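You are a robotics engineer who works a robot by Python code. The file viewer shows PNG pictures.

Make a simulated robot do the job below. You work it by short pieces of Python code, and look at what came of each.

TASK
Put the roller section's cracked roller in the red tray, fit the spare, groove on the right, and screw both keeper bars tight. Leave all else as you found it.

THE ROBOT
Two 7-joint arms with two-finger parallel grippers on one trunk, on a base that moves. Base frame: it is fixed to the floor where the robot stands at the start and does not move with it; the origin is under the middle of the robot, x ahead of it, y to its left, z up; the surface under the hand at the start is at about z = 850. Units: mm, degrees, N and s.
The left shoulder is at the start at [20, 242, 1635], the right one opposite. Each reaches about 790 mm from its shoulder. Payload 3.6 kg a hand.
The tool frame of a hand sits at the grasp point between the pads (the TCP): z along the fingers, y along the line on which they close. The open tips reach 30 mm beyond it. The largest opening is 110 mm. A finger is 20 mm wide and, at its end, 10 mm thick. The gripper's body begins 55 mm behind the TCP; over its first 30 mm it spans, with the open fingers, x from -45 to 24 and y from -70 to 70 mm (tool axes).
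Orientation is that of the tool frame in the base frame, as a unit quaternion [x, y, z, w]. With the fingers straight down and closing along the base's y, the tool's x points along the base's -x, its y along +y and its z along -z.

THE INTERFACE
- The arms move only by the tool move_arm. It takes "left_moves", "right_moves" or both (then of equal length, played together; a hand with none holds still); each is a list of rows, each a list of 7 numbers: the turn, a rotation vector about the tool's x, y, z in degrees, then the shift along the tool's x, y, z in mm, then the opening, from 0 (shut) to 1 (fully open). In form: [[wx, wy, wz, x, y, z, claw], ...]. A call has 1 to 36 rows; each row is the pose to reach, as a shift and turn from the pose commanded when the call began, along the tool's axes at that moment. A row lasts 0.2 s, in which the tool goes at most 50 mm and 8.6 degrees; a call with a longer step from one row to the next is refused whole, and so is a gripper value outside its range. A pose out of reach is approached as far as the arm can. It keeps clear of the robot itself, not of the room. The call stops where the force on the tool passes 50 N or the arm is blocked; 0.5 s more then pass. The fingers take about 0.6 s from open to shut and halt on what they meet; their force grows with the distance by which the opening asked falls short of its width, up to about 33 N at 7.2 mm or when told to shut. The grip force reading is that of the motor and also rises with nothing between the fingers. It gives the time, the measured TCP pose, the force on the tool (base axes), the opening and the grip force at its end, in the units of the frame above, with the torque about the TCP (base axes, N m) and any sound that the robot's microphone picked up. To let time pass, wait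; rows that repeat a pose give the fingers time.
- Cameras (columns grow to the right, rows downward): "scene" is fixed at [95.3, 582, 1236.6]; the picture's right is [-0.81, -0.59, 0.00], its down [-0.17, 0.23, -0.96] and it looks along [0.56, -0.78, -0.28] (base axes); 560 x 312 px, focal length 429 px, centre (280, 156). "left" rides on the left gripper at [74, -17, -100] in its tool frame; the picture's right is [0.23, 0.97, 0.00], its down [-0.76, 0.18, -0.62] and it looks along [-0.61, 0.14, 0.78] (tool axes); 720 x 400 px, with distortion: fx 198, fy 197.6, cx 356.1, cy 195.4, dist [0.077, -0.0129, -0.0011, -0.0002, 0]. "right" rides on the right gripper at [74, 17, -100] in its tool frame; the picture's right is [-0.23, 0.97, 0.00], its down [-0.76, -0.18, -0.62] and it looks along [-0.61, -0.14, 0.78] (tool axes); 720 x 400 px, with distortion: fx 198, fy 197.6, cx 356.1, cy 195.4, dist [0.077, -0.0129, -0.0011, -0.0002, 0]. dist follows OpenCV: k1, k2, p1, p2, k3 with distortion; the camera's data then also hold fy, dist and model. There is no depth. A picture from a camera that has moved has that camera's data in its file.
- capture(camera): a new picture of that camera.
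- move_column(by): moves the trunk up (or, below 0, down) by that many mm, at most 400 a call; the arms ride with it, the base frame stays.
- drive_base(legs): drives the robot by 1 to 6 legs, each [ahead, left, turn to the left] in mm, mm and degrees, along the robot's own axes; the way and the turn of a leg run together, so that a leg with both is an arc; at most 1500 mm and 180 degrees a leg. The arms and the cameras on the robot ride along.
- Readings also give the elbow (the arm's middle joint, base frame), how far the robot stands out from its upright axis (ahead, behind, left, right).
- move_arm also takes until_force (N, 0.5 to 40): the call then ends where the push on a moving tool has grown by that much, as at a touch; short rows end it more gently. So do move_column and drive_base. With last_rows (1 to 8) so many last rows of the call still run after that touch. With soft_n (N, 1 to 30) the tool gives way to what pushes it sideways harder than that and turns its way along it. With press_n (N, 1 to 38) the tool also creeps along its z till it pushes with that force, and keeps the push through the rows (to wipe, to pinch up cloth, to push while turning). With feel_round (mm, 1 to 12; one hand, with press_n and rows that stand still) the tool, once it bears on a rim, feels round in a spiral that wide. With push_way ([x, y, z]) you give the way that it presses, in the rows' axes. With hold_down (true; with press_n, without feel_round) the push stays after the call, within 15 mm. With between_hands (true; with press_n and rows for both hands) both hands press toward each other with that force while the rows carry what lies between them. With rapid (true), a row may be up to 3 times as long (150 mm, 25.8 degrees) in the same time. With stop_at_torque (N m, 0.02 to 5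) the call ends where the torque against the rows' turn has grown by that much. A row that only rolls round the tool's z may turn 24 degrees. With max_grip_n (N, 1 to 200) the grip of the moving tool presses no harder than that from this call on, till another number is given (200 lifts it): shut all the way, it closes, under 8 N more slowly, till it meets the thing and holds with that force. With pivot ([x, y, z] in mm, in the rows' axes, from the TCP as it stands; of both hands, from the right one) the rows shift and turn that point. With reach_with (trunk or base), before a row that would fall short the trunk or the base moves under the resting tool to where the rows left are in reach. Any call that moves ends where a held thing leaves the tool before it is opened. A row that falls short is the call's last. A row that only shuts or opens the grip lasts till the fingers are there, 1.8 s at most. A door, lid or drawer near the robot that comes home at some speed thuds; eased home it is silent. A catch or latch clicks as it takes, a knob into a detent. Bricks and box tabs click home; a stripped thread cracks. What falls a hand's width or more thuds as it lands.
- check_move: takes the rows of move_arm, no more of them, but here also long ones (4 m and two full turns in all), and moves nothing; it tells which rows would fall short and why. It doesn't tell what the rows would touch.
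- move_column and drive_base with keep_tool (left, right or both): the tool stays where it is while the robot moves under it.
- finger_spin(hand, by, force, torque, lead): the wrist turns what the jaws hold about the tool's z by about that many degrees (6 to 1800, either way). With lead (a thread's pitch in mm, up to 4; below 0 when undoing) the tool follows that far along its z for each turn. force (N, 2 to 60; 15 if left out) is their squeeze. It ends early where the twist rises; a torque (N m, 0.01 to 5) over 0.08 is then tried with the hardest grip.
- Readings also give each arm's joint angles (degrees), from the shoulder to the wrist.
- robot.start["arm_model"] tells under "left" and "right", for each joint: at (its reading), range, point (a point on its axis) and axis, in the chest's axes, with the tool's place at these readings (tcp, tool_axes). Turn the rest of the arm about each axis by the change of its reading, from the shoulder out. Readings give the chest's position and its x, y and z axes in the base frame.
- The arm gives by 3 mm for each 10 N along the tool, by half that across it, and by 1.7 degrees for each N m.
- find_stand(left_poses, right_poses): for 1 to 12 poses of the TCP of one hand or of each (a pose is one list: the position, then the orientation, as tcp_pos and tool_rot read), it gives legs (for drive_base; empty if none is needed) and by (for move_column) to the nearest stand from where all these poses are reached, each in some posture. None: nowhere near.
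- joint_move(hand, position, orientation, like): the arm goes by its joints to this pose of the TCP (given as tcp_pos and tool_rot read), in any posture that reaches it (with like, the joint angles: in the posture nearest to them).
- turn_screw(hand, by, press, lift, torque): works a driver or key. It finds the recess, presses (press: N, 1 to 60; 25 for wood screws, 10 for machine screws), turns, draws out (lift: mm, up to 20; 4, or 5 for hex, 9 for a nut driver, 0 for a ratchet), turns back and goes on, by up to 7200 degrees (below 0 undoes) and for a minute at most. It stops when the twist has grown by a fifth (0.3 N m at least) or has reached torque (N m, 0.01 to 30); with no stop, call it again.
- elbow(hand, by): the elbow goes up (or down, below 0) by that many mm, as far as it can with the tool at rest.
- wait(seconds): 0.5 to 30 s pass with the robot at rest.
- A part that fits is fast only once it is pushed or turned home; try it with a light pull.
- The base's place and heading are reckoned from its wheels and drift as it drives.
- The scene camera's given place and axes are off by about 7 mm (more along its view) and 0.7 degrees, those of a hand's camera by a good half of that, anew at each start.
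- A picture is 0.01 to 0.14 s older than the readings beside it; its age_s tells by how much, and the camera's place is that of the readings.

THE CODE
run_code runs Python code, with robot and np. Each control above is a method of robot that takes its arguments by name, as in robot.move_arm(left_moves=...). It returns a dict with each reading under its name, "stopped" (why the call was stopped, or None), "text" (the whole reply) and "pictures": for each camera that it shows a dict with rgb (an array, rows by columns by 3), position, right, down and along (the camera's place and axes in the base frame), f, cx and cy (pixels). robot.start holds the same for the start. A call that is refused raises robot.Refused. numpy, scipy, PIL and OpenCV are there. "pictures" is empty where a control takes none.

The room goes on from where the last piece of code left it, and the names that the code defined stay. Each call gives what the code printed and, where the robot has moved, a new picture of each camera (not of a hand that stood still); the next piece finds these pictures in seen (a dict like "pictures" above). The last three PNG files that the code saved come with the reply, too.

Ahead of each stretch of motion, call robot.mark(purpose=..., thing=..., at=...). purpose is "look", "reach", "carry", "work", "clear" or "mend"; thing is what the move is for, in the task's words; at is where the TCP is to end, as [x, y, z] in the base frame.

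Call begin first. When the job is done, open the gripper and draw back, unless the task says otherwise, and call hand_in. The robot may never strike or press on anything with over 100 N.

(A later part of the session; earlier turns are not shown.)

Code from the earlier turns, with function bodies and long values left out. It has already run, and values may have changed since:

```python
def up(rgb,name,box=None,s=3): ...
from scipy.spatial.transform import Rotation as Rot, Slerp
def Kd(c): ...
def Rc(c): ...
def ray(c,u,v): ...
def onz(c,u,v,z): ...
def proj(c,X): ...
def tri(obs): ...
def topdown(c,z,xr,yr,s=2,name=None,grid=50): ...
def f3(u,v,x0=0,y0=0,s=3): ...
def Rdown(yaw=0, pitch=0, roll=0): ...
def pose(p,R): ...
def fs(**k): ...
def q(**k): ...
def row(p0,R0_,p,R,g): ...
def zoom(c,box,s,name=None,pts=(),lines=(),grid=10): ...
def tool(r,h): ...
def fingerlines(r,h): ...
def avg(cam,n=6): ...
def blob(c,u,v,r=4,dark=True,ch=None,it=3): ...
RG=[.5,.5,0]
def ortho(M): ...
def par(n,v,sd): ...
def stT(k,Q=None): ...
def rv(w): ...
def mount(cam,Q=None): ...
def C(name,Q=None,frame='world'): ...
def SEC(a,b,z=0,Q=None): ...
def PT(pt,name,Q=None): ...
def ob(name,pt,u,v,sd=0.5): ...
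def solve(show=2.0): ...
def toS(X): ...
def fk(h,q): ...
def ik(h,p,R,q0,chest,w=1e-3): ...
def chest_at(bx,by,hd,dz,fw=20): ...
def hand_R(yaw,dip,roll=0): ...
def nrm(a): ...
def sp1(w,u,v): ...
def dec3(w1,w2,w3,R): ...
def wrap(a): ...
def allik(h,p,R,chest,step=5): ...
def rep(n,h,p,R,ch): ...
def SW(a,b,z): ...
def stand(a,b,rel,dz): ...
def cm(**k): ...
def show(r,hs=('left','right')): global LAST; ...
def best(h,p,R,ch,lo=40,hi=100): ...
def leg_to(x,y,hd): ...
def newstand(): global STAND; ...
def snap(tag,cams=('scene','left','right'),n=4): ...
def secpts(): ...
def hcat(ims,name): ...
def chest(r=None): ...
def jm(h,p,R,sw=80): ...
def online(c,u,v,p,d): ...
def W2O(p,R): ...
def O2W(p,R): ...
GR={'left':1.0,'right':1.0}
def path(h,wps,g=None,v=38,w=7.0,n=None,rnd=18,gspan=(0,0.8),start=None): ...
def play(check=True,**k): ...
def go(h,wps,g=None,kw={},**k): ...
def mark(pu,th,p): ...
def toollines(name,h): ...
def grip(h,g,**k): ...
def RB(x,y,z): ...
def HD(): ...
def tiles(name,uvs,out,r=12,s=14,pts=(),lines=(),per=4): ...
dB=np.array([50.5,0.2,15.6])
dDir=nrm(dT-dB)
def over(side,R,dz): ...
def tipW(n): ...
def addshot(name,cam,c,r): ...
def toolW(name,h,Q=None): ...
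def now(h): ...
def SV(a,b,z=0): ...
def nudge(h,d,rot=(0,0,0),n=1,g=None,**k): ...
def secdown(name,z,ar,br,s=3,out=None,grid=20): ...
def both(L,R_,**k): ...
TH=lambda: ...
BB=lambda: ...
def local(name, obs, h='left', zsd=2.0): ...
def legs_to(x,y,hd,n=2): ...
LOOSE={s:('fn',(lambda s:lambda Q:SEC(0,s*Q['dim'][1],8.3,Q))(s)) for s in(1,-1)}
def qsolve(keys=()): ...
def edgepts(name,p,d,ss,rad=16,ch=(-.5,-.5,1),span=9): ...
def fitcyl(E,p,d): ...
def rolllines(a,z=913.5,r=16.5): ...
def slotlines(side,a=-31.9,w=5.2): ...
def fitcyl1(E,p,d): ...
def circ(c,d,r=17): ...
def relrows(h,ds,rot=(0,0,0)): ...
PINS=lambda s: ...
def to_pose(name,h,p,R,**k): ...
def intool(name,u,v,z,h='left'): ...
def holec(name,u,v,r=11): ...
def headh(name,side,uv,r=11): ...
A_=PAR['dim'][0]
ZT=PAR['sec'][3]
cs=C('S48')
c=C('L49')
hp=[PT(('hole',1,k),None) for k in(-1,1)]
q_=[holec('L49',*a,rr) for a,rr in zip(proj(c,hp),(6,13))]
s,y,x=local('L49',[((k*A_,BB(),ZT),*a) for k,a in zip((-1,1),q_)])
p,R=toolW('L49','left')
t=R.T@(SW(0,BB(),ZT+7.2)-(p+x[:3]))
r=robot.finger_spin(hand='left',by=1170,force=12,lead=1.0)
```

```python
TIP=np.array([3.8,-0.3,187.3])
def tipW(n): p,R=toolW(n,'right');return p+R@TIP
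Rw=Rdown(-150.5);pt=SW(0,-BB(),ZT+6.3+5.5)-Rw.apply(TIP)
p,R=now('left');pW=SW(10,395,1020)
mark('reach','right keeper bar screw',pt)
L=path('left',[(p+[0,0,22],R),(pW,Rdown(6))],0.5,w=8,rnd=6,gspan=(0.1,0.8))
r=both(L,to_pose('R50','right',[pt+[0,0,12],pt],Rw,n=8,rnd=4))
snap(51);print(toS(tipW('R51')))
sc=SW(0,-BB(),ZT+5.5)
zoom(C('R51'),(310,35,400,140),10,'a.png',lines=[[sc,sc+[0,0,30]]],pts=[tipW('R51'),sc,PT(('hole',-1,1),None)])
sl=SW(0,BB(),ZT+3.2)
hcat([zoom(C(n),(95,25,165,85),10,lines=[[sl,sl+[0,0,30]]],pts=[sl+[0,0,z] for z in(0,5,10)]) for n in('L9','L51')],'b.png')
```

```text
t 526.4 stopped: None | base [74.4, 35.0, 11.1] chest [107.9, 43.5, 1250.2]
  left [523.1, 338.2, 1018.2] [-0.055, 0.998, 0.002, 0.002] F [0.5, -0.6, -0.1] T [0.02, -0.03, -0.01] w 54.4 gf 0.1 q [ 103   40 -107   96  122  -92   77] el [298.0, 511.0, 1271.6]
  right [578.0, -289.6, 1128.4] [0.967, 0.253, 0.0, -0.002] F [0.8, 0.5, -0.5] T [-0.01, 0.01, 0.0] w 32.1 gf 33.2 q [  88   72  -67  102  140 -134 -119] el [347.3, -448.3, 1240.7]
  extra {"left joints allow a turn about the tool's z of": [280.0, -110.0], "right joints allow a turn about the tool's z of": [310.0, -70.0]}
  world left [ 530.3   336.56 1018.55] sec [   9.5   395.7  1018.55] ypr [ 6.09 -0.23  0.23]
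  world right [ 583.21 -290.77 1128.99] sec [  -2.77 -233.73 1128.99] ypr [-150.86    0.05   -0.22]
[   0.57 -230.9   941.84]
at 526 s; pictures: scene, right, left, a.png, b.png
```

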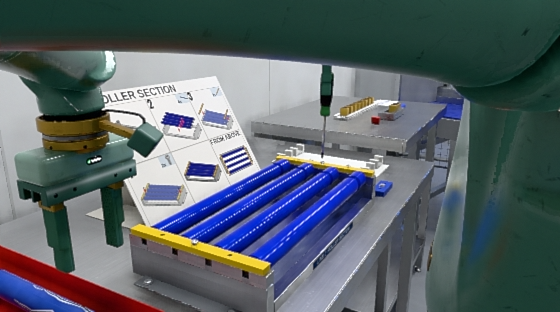

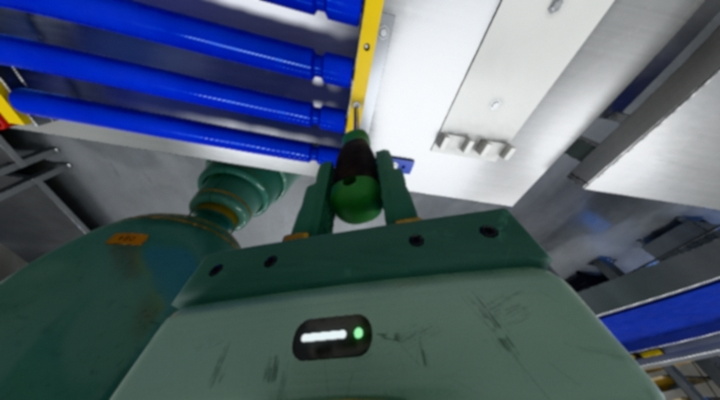

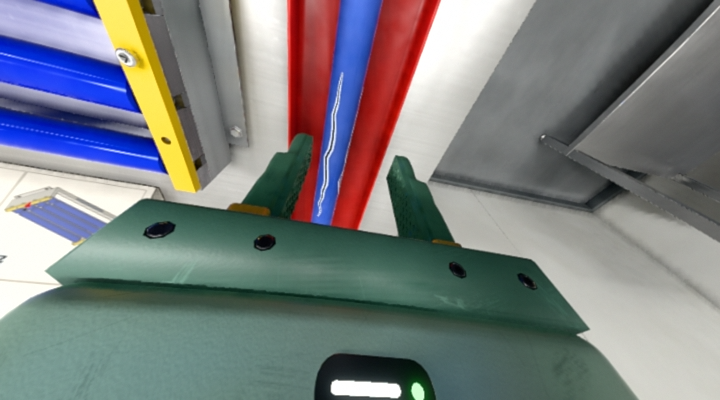

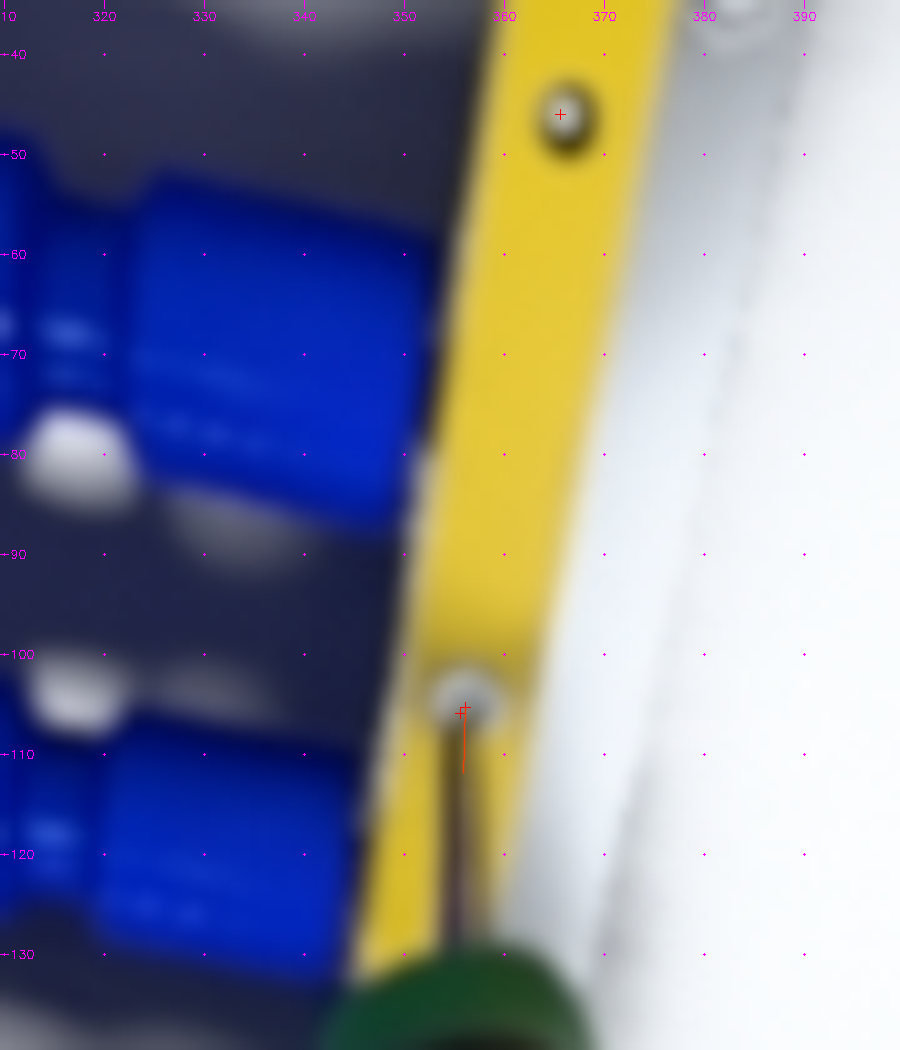

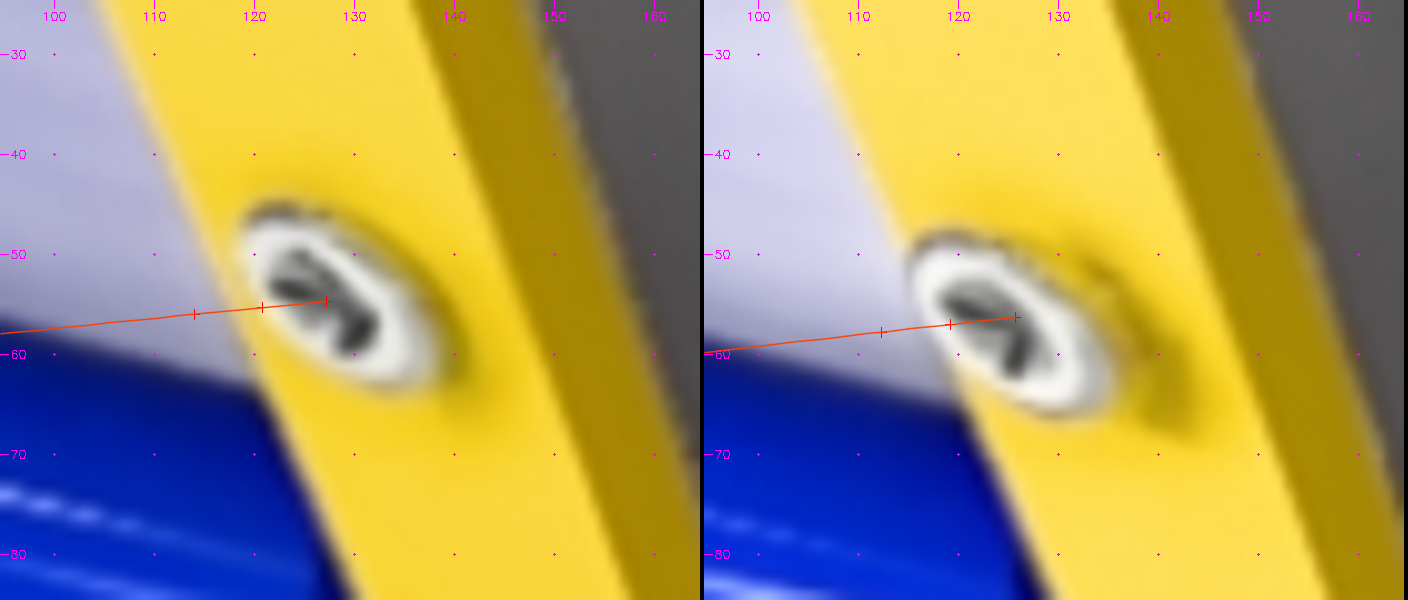

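```python
mark('work','right keeper bar screw',pt-[0,0,12])
r=robot.turn_screw(hand='right',by=1440,press=15,lift=4,torque=0.8);show(r,('right',));print(r['text'][-300:])
snap(52);print(toS(tipW('R52')))
hcat([zoom(C('R52'),(310,80,400,230),6,lines=[[sc,sc+[0,0,30]]],pts=[tipW('R52')])]+[zoom(C(n),(310,140,335,175),16,grid=5) for n in('S51','S52')],'a.png')
```

```text
t 568.2 stopped: the twist has grown | base [74.4, 35.0, 11.1] chest [107.6, 44.0, 1249.8]
  right [579.1, -288.6, 1116.9] [-0.367, 0.93, 0.003, 0.011] F [0.5, 0.2, -1.1] T [0.08, -0.02, 0.0] w 32.0 gf 33.4 q [  94   74  -76  103  135 -124   41] el [338.4, -452.6, 1250.5]
  extra {'turned': 629.0}
trunk travel left (down, up): [-363.0, 401.0]
robot x, y, heading: [74.4, 35.0, 11.1]
stands out: [553.0, 322.0, 494.0, 599.0]
chest position: [107.6, 44.0, 1249.8]
chest axes: [[0.977, 0.1894, -0.0977], [-0.1903, 0.9817, -0.0002], [0.0959, 0.0188, 0.9952]]
turned: 629.0
stopped: the twist has grown
[  -0.22 -232.8   930.03]
at 568 s; pictures: scene, right, a.png
```

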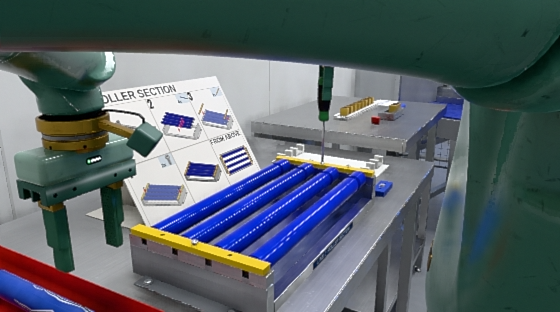

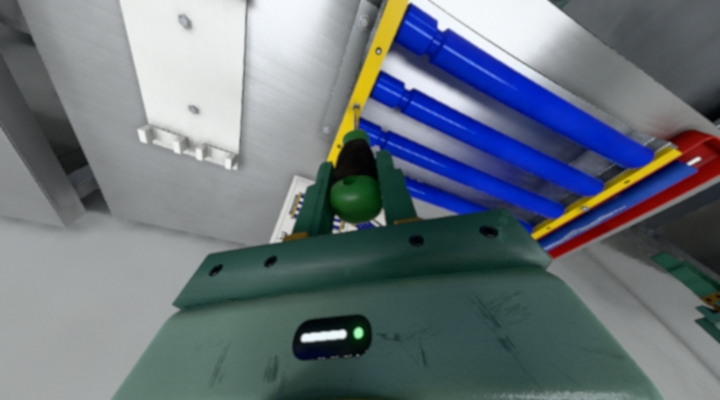

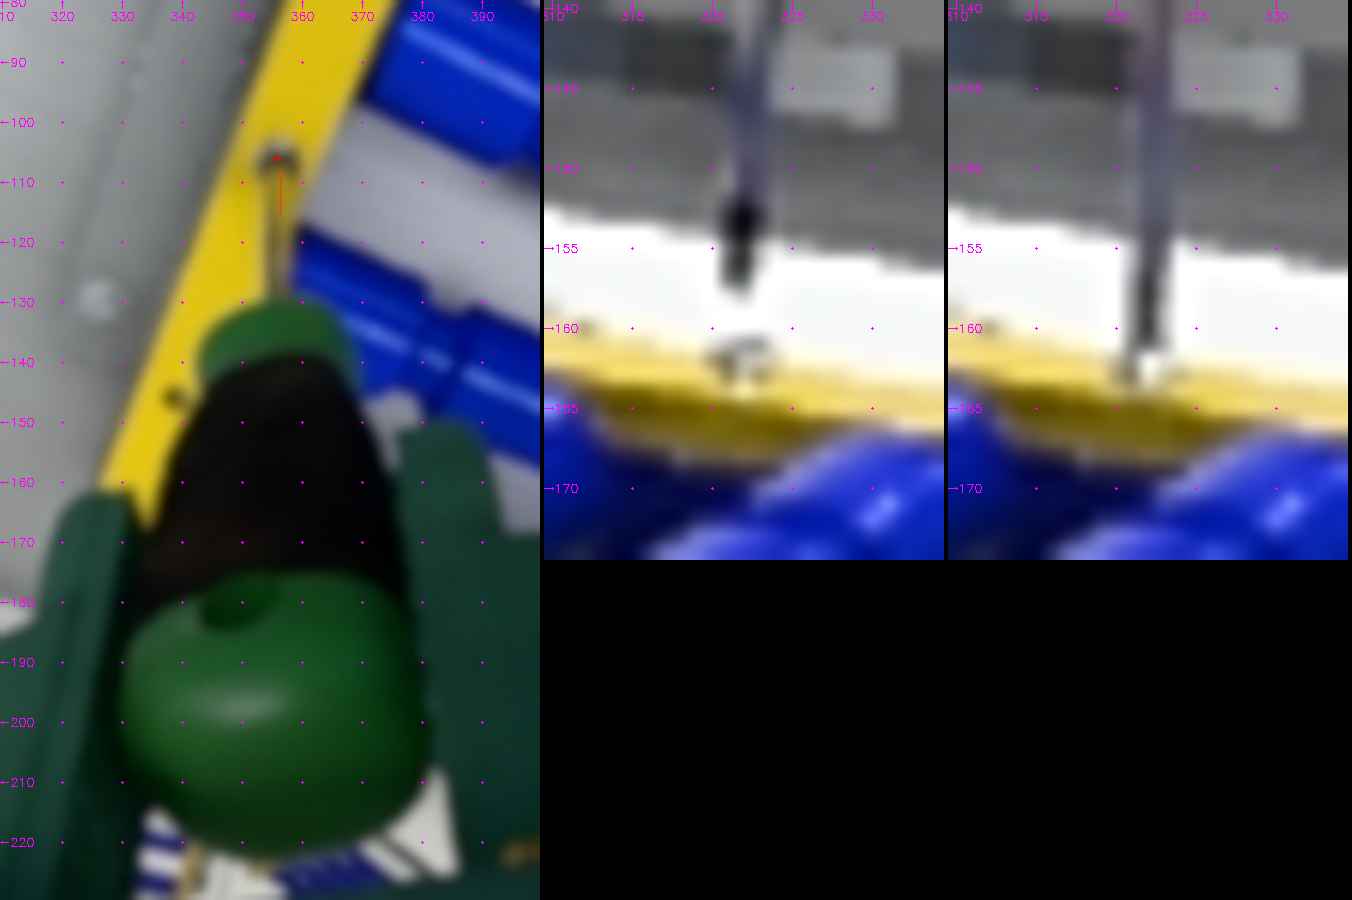

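```python
def yawof(h): return (now(h)[1]*Rot.from_quat([0,1,0,0]).inv()).as_euler('ZYX',degrees=True)[0]
def nip(tq=0.7,n=24,step=1.25):
    p,R=now('right');ax=R.inv().apply([0,0,-1.]);y0=yawof('right')
    rows=[[0,0,0,0,0,0,0]]*4+[[float(a) for a in ax*step*(i+1)]+[0,0,0,0] for i in range(n)]
    r=play(check=False,right_moves=rows,press_n=16,stop_at_torque=tq,pivot=[float(a) for a in TIP])
    print('turned',wrap(y0-yawof('right')));return r
mark('work','right keeper bar screw',now('right')[0])
r=nip()
snap(53,('right','scene'))
hcat([zoom(C(n),(310,80,400,230),6) for n in('R51','R52','R53')],'a.png')
```

```text
t 570.4 stopped: stopped in row 9 (right hand): the torque grew by the amount asked; the commanded pose is now the measured one | base [74.5, 35.0, 11.1] chest [107.7, 43.8, 1249.8]
  right [580.6, -289.8, 1116.6] [-0.342, 0.94, 0.004, 0.009] F [-0.5, 0.1, 0.8] T [0.12, 0.09, 0.06] w 32.0 gf 32.7 q [  94   73  -77  102  136 -125   44] el [342.3, -449.0, 1252.2]
  extra {"right joints allow a turn about the tool's z of": [130.0, -240.0], 'stopped in row 9 (right hand)': 'the torque grew by the amount asked; the commanded pose is now the measured one'}
  world right [ 585.81 -290.98 1117.19] sec [  -0.2  -234.21 1117.19] ypr [39.8  -1.12  0.08]
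turned 3.087319164439208
at 570 s; pictures: scene, right, a.png
```

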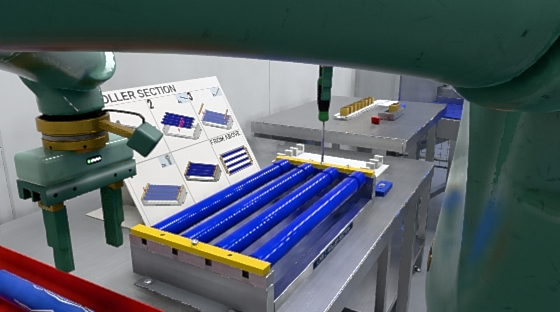

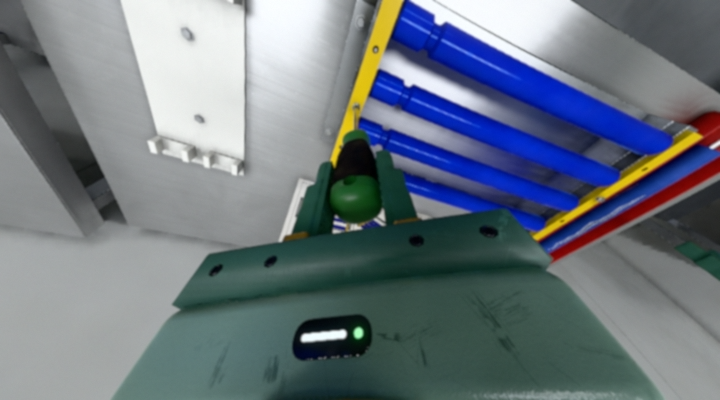

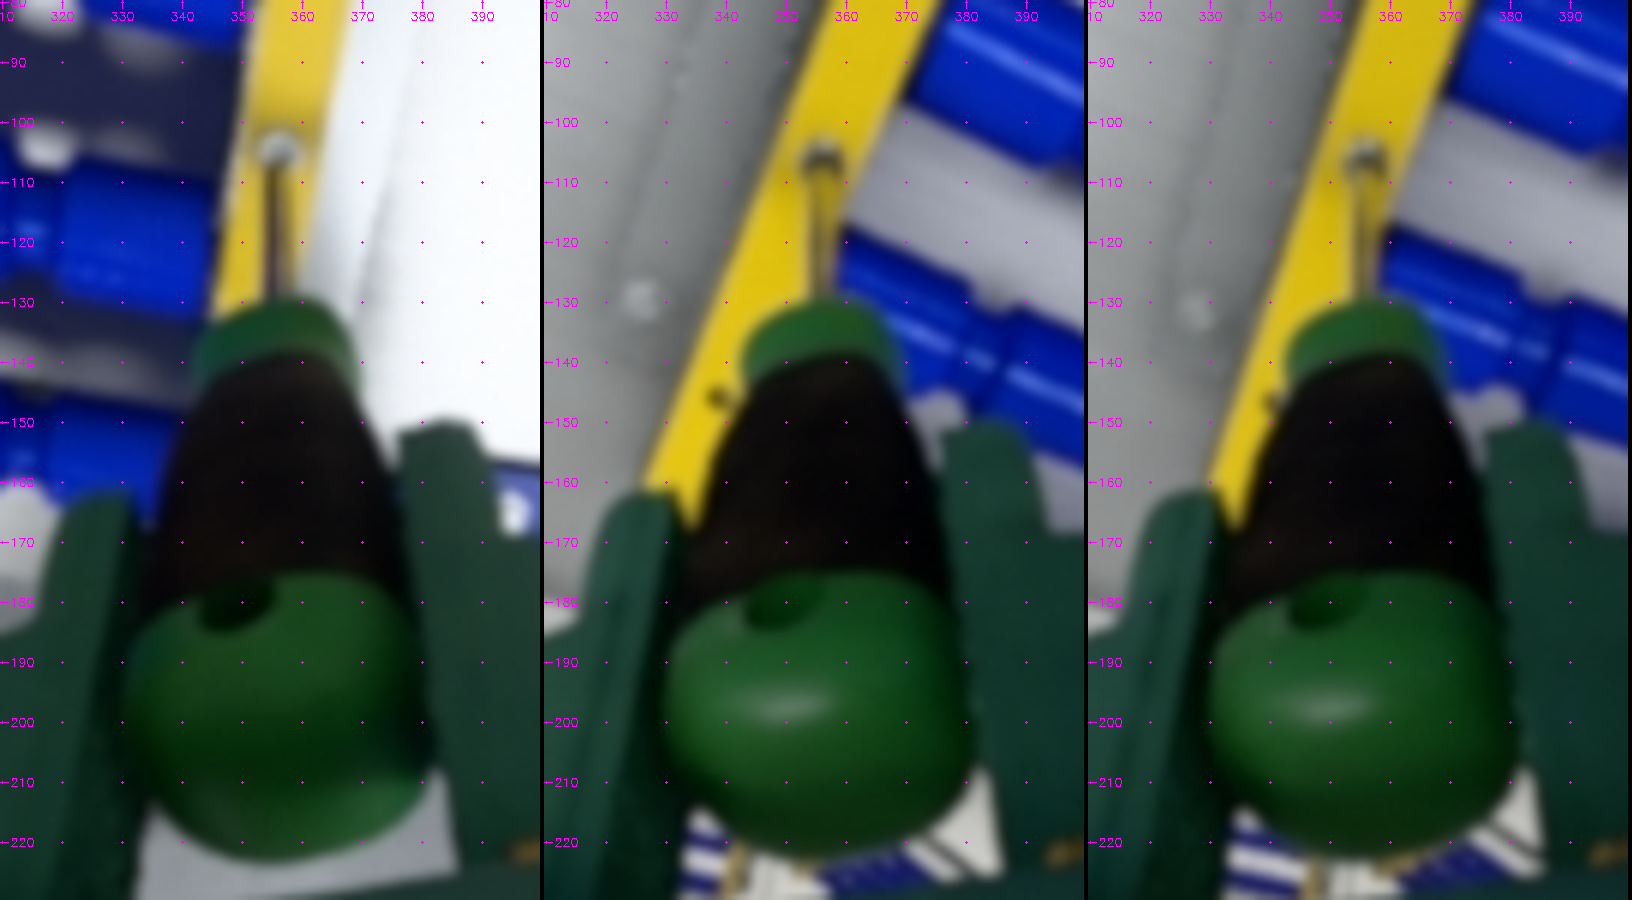

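```python
def nip(tq,n=20,step=1.25,press=22):
    p,R=now('right');ax=R.inv().apply([0,0,-1.]);y0=yawof('right')
    rows=[[0,0,0,0,0,0,0]]*4+[[float(a) for a in ax*step*(i+1)]+[0,0,0,0] for i in range(n)]
    r=play(check=False,right_moves=rows,press_n=press,stop_at_torque=tq,pivot=[float(a) for a in TIP])
    print('turned',wrap(y0-yawof('right')));return r
r=nip(1.1)
snap(54,('right','scene'))
hcat([zoom(C(n),(310,80,400,230),6) for n in('R53','R54')],'a.png')
```

```text
t 576.4 stopped: stopped in row 24 (right hand): the torque grew by the amount asked; the commanded pose is now the measured one | base [74.5, 35.0, 11.1] chest [107.3, 43.9, 1249.8]
  right [580.2, -289.4, 1116.6] [-0.171, 0.985, 0.001, 0.011] F [-1.2, -0.3, -0.1] T [0.11, 0.03, 0.04] w 32.0 gf 32.9 q [  96   73  -79  103  135 -124   64] el [343.8, -455.2, 1252.2]
  extra {"right joints allow a turn about the tool's z of": [110.0, -260.0], 'stopped in row 24 (right hand)': 'the torque grew by the amount asked; the commanded pose is now the measured one'}
  world right [ 585.41 -290.57 1117.19] sec [  -0.56 -233.76 1117.19] ypr [19.52 -1.26 -0.1 ]
turned 20.28659756660889
at 576 s; pictures: scene, right, a.png
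```

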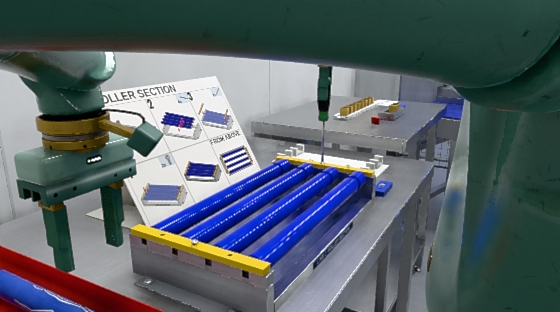

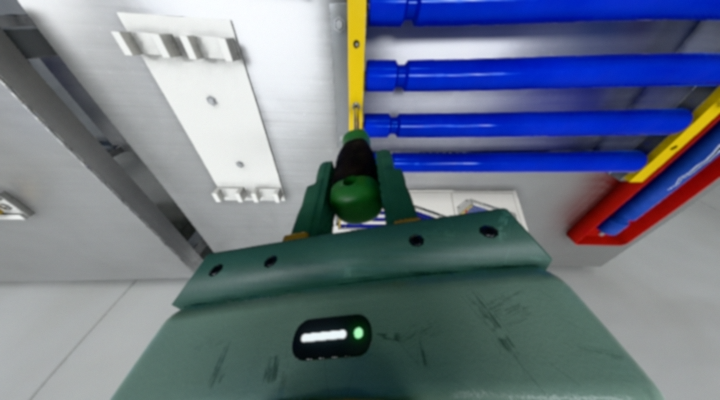

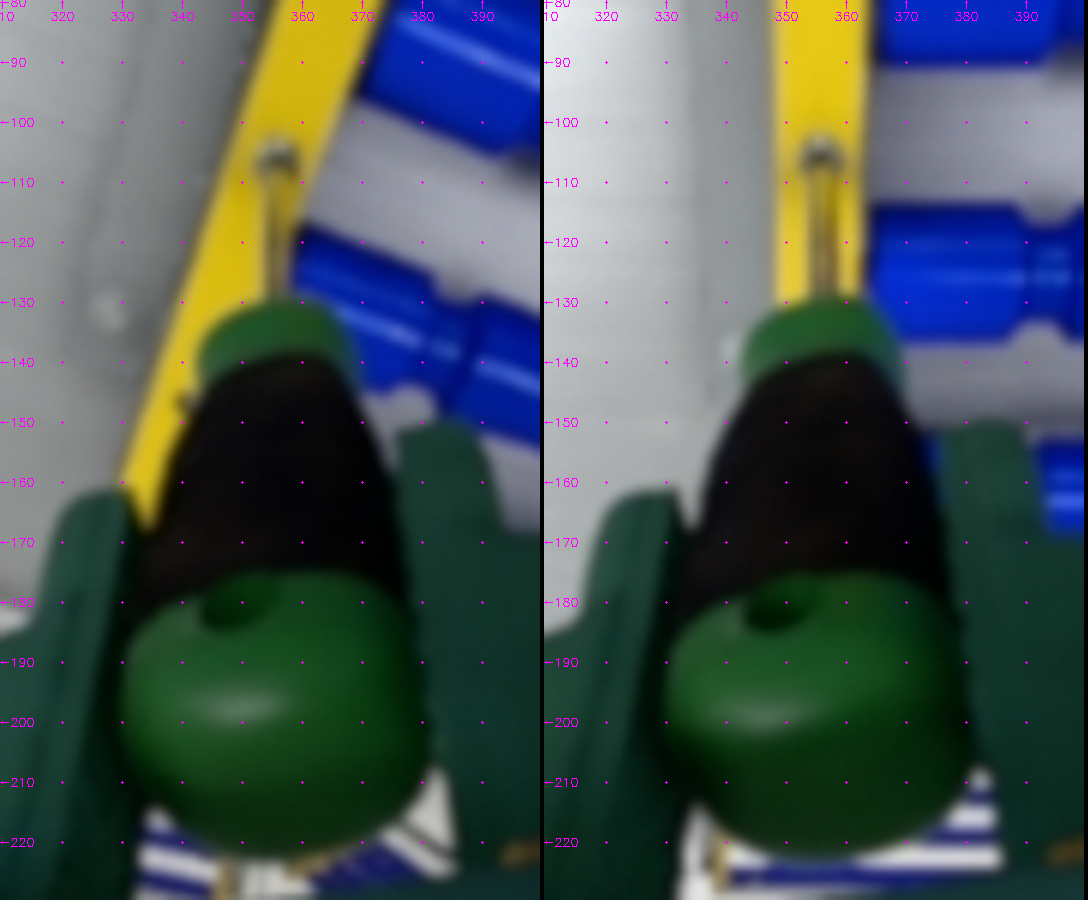

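```python
TIP=np.array([4.0,-0.3,187.0])
p,R=now('right');Rw=Rdown(125,1.2);pt=SW(0,BB(),ZT+6+5.5)-Rw.apply(TIP)
mark('reach','left keeper bar screw',pt)
r=go('right',[(p+[0,0,42],R),(pt+[0,0,30],Rw),(pt,Rw)],w=8,rnd=8)
snap(55);print(toS(tipW('R55')))
sl=SW(0,BB(),ZT+5.5)
hcat([zoom(C('L55'),(80,25,150,85),9,lines=[[sl,sl+[0,0,30]]],pts=[tipW('L55')]),zoom(C('R55'),(340,90,372,125),14,lines=[[sl,sl+[0,0,30]]],pts=[tipW('R55')],grid=5),zoom(C('S55'),(180,220,210,252),14,lines=[[sl,sl+[0,0,30]]],pts=[tipW('S55')],grid=5)],'a.png')
```

```text
t 580.2 stopped: None | base [74.4, 35.0, 11.1] chest [107.7, 44.0, 1250.5]
  right [528.5, 174.6, 1126.6] [0.888, -0.46, -0.006, -0.006] F [-0.6, -0.3, -1.7] T [0.01, 0.02, 0.0] w 32.0 gf 32.9 q [  90   -1  -69   75  132 -138   11] el [472.2, -97.6, 1229.1]
  extra {"right joints allow a turn about the tool's z of": [200.0, -200.0]}
  world right [ 535.55  173.63 1127.19] sec [  -2.14  233.1  1127.19] ypr [125.05  -0.93  -0.29]
[ -0.09 233.02 940.56]
at 580 s; pictures: scene, right, a.png
```

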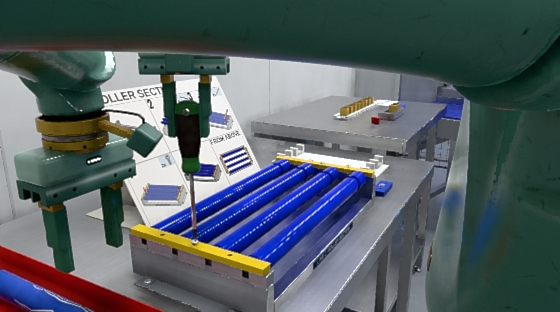

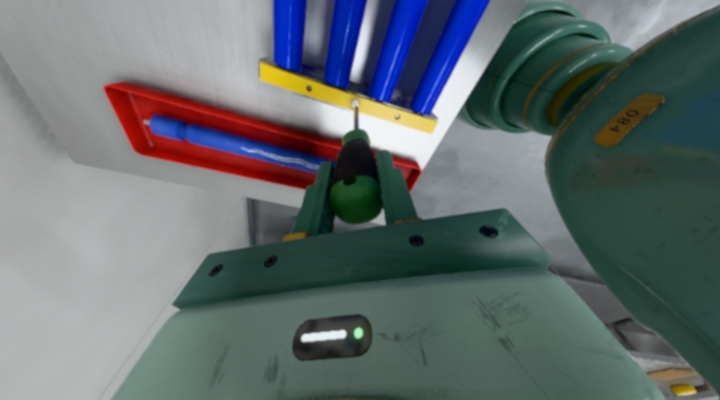

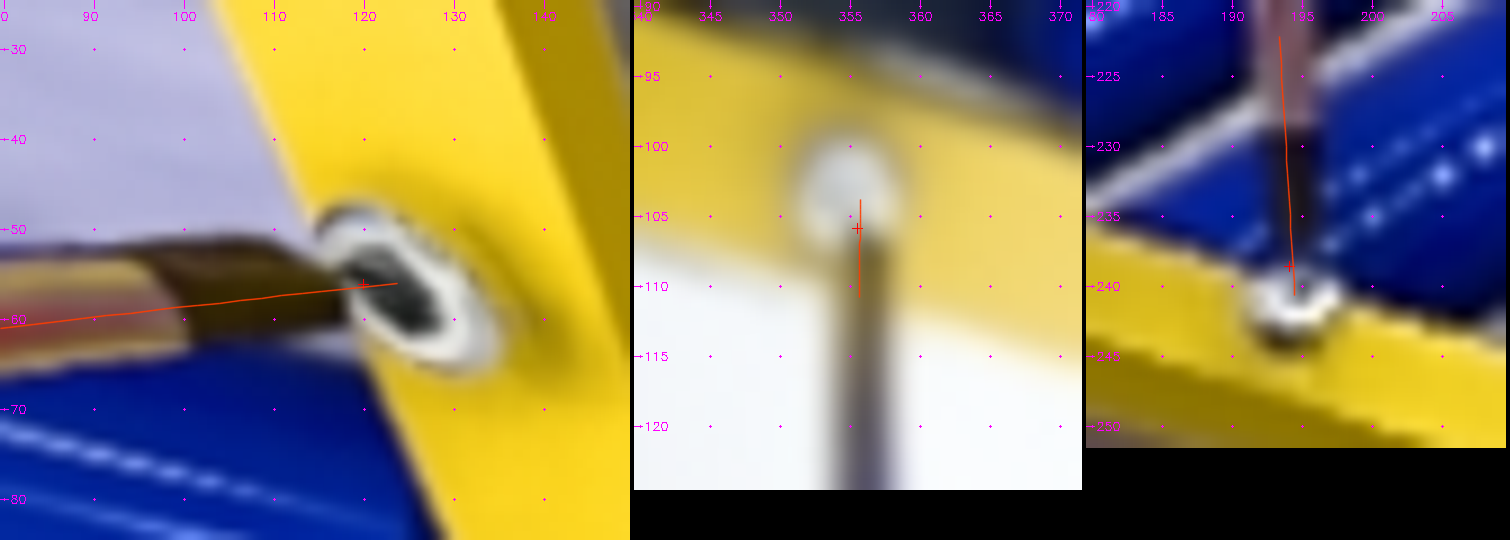

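```python
mark('work','left keeper bar screw',pt-[0,0,12])
r=robot.turn_screw(hand='right',by=1440,press=20,lift=4,torque=1.15);show(r,('right',))
snap(56);print(toS(tipW('R56')))
sl=SW(0,BB(),ZT+3.2)
hcat([zoom(C(n),(95,25,165,85),10,lines=[[sl,sl+[0,0,30]]],pts=[sl+[0,0,z] for z in(0,5,10)]) for n in('L9','L56')],'a.png')
```

```text
t 634.5 stopped: the twist has grown | base [74.4, 35.1, 11.1] chest [106.0, 43.8, 1247.9]
  right [532.3, 170.4, 1117.1] [0.997, -0.069, -0.014, -0.011] F [0.2, 0.0, 0.3] T [0.01, -0.03, 0.02] w 31.8 gf 33.1 q [  96    2  -79   75  132 -124  -45] el [476.8, -110.6, 1253.8]
  extra {'turned': 726.0}
[  0.71 233.03 931.2 ]
at 634 s; pictures: scene, right, a.png
```

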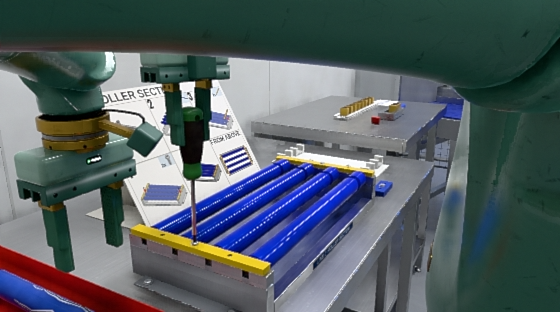

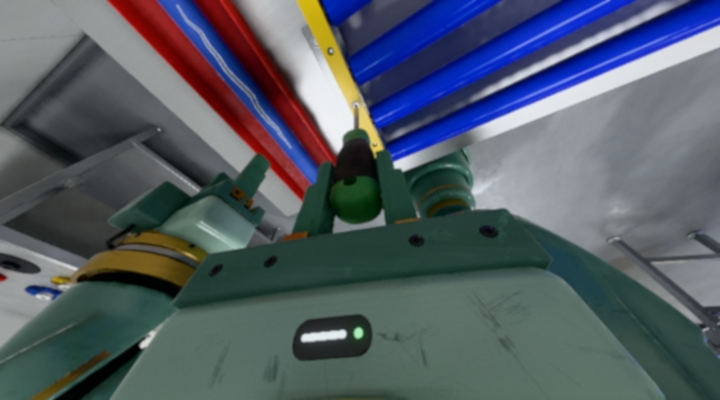

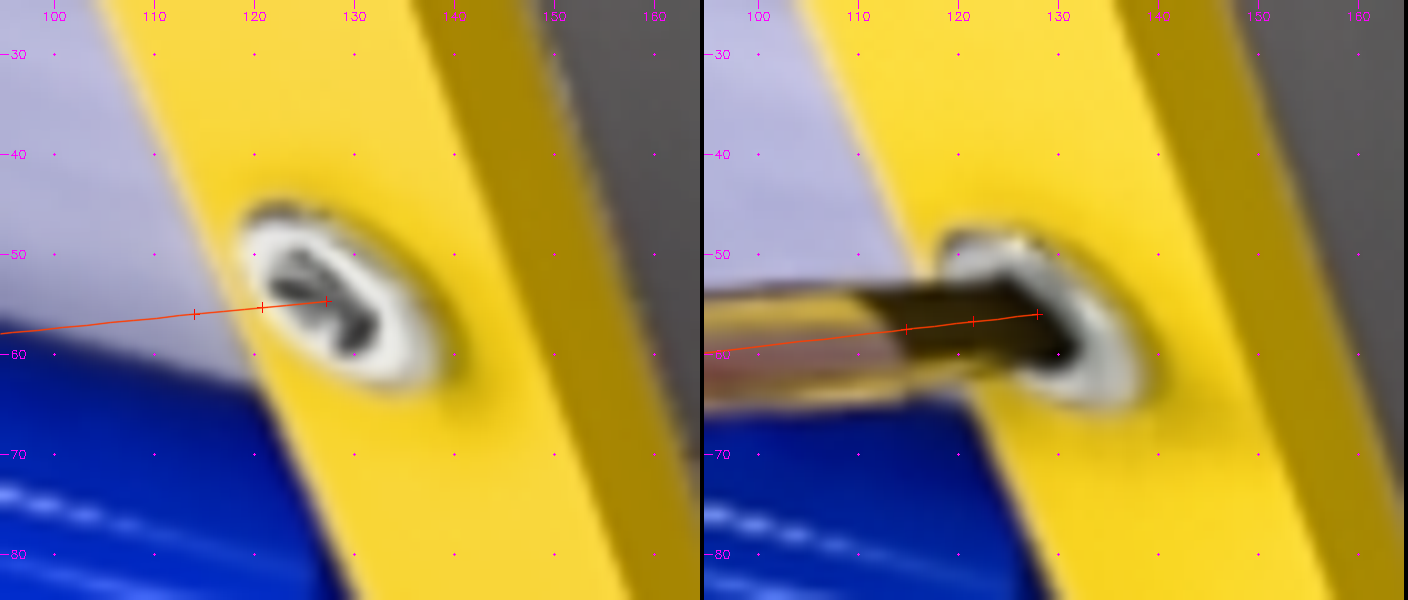

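```python
r=nip(1.1,n=28)
snap(57)
hcat([zoom(C(n),(95,25,165,85),8) for n in('L56','L57')]+[zoom(C('R57'),(310,80,400,230),4)],'a.png')
```

```text
t 636.8 stopped: stopped in row 9 (right hand): the torque grew by the amount asked; the commanded pose is now the measured one | base [74.5, 35.1, 11.1] chest [106.4, 44.1, 1247.8]
  right [532.3, 170.9, 1117.1] [0.996, -0.091, -0.013, -0.011] F [-0.9, -0.7, 0.8] T [-0.01, 0.04, 0.12] w 31.8 gf 32.9 q [  96    2  -80   75  132 -123  -43] el [478.7, -113.9, 1255.4]
  extra {"right joints allow a turn about the tool's z of": [250.0, -150.0], 'stopped in row 9 (right hand)': 'the torque grew by the amount asked; the commanded pose is now the measured one'}
  world right [ 539.33  169.91 1117.69] sec [   1.24  229.02 1117.69] ypr [169.39  -1.6   -1.12]
turned 2.5240348323133333
at 637 s; pictures: scene, a.png
```

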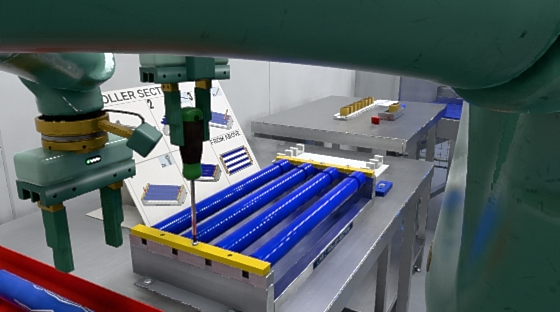

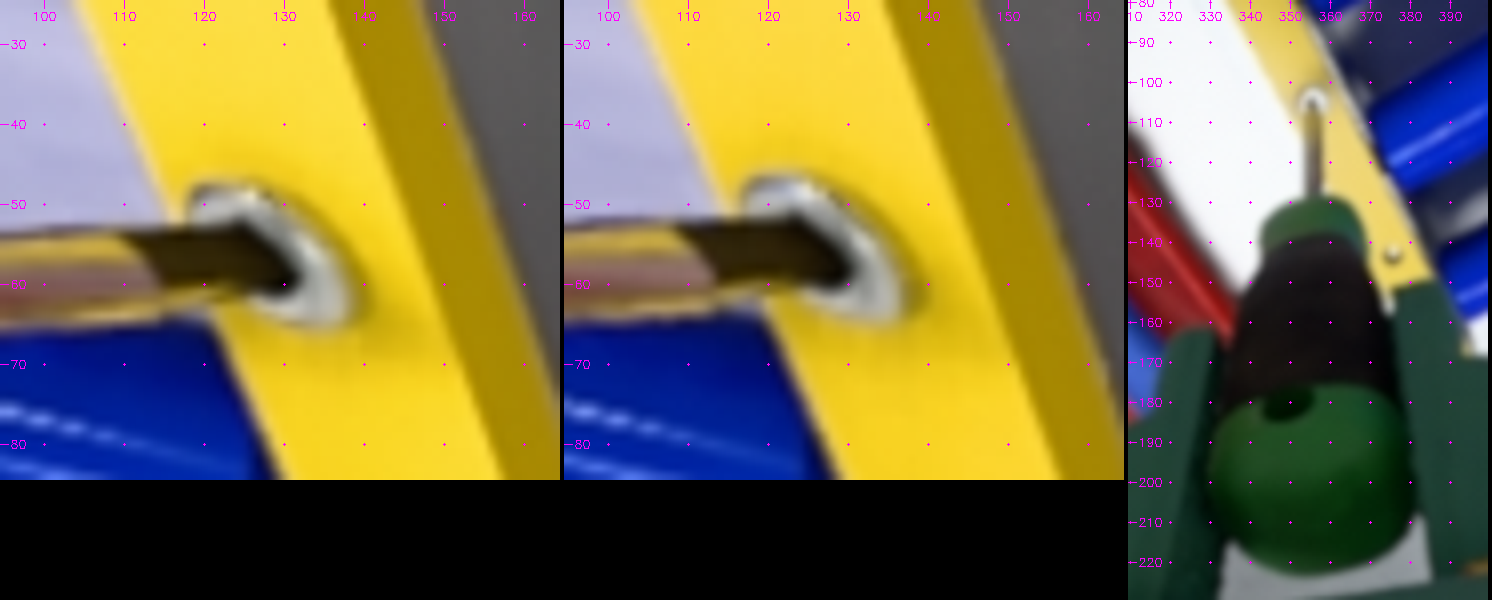

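```python
TIP=np.array([5.7,-0.4,187.0]);BUT=np.array([-0.6,0,-5.0])
p,R=now('right');RRh=Rdown(106,1.8);pRh=np.array([571,140,1153.])
def left_for(pr,Rr):
    B_=pr+Rr.apply(BUT);d=nrm(Rr.apply(TIP-BUT));y=Rr.apply([0,1,0]);y=nrm(y-d*(d@y))
    F=np.array([d,y,np.cross(d,y)]).T;yl=nrm(np.array([0,1.,0])-dDir*dDir[1]);Fl=np.array([dDir,yl,np.cross(dDir,yl)]).T
    RL=Rot.from_matrix(F@Fl.T);return B_-RL.apply(dB),RL
pL,RL=left_for(pRh,RRh);zL=RL.apply([0,0,1]);print(pL,zL)
L=path('left',[(pL-80*zL,RL)],0.5,w=7.5)
Rr=path('right',[(p+[0,0,25],R),(pRh,RRh)],n=len(L)-3,rnd=5,v=20)
mark('carry','screwdriver',pRh)
r=both(L,Rr)
snap(58)
pr,Rr=toolW('R58','right');DL=[[pr+Rr@(BUT-[0,0,14]),pr+Rr@TIP]]
hcat([zoom(C('S58'),(150,50,230,220),5,lines=DL,pts=[pr+Rr@BUT]),zoom(C('L58'),(290,20,430,230),4,lines=DL,pts=[pr+Rr@BUT]),zoom(C('R58'),(310,80,400,230),5,lines=DL,pts=[pr+Rr@BUT])],'a.png')
```

```text
[ 565.91  158.47 1108.59] [ 0.28 -0.96 -0.06]
t 641.8 stopped: None | base [74.4, 35.0, 11.1] chest [107.4, 44.0, 1249.4]
  left [536.6, 234.3, 1111.3] [0.583, -0.44, 0.545, 0.411] F [-0.1, -0.8, -0.1] T [-0.01, -0.01, 0.03] w 54.4 gf 0.0 q [ 53  47 -52  97 156 -55 117] el [217.8, 525.2, 1106.3]
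  right [562.4, 141.9, 1151.8] [0.798, -0.602, -0.01, -0.009] F [-0.2, -0.8, -0.6] T [-0.03, -0.01, 0.01] w 31.8 gf 33.1 q [ 109    7  -93   73  140 -112    8] el [472.8, -137.7, 1323.3]
  extra {"left joints allow a turn about the tool's z of": [360.0, -60.0], "right joints allow a turn about the tool's z of": [190.0, -210.0]}
  world left [ 543.39  232.61 1111.65] sec [  11.76  290.96 1111.65] ypr [105.49  86.11  -0.23]
  world right [ 569.32  140.79 1152.39] sec [  28.06  196.95 1152.39] ypr [105.76  -1.53  -0.13]
at 642 s; pictures: scene, right, left, a.png
```

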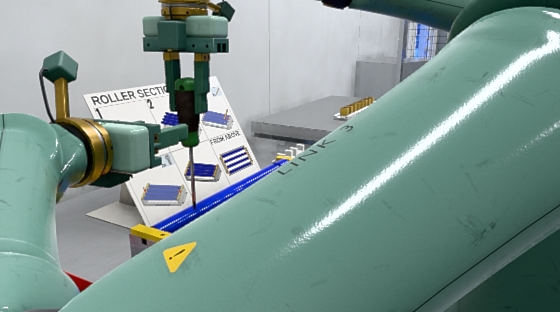

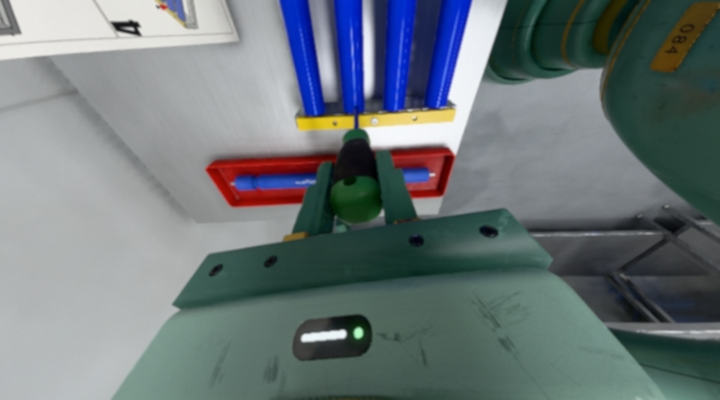

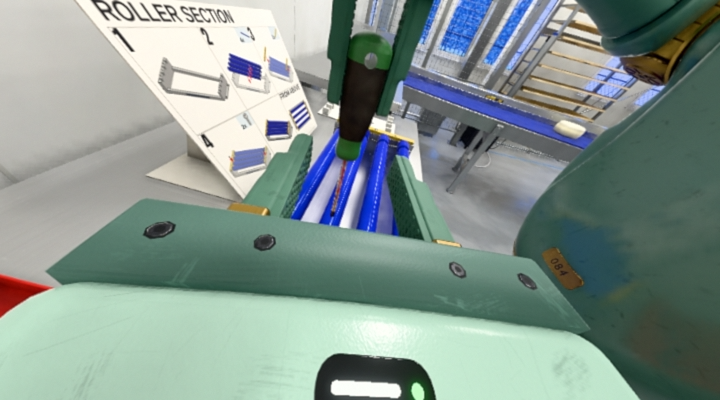

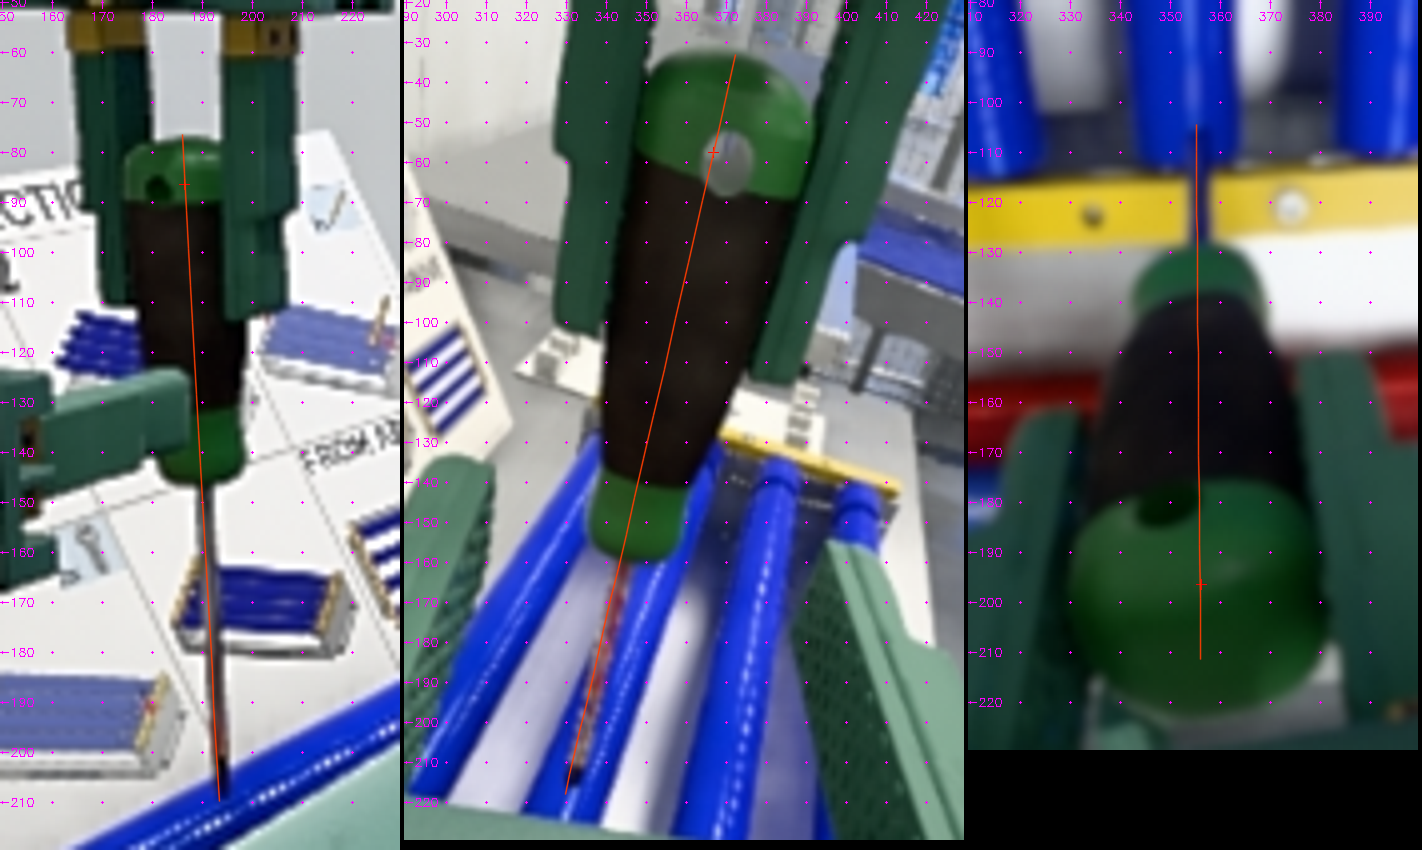

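```python
pL,RL=left_for(pr,Rot.from_matrix(Rr));pL=pL+RL.apply([-0.5,1.2,0])
mark('reach','screwdriver',pL)
r=play(left_moves=to_pose('L58','left',pL,RL,v=22))
snap(59)
pl,Rl=toolW('L59','left');pr,Rr=toolW('R59','right');print('butt,tip in left',Rl.T@(pr+Rr@BUT-pl),Rl.T@(pr+Rr@TIP-pl))
hcat([zoom(C('L6'),(280,20,440,240),4),zoom(C('L59'),(280,20,440,240),4),zoom(C('S59'),(150,50,230,220),4)],'a.png')
```

```text
t 643.3 stopped: None | base [74.4, 35.0, 11.1] chest [108.3, 43.3, 1248.5]
  left [558.2, 162.4, 1108.7] [0.581, -0.437, 0.549, 0.413] F [-0.8, 0.1, -0.8] T [0.03, -0.02, 0.02] w 54.4 gf 0.1 q [ 53  35 -52  96 142 -49 124] el [255.7, 484.2, 1080.0]
  extra {"left joints allow a turn about the tool's z of": [330.0, -60.0]}
  world left [ 564.7   160.62 1109.05] sec [  25.52  217.15 1109.05] ypr [106.06  86.74   0.18]
butt,tip in left [50.38 -0.21 16.43] [-141.35   -1.12   28.31]
at 643 s; pictures: scene, left, a.png
```

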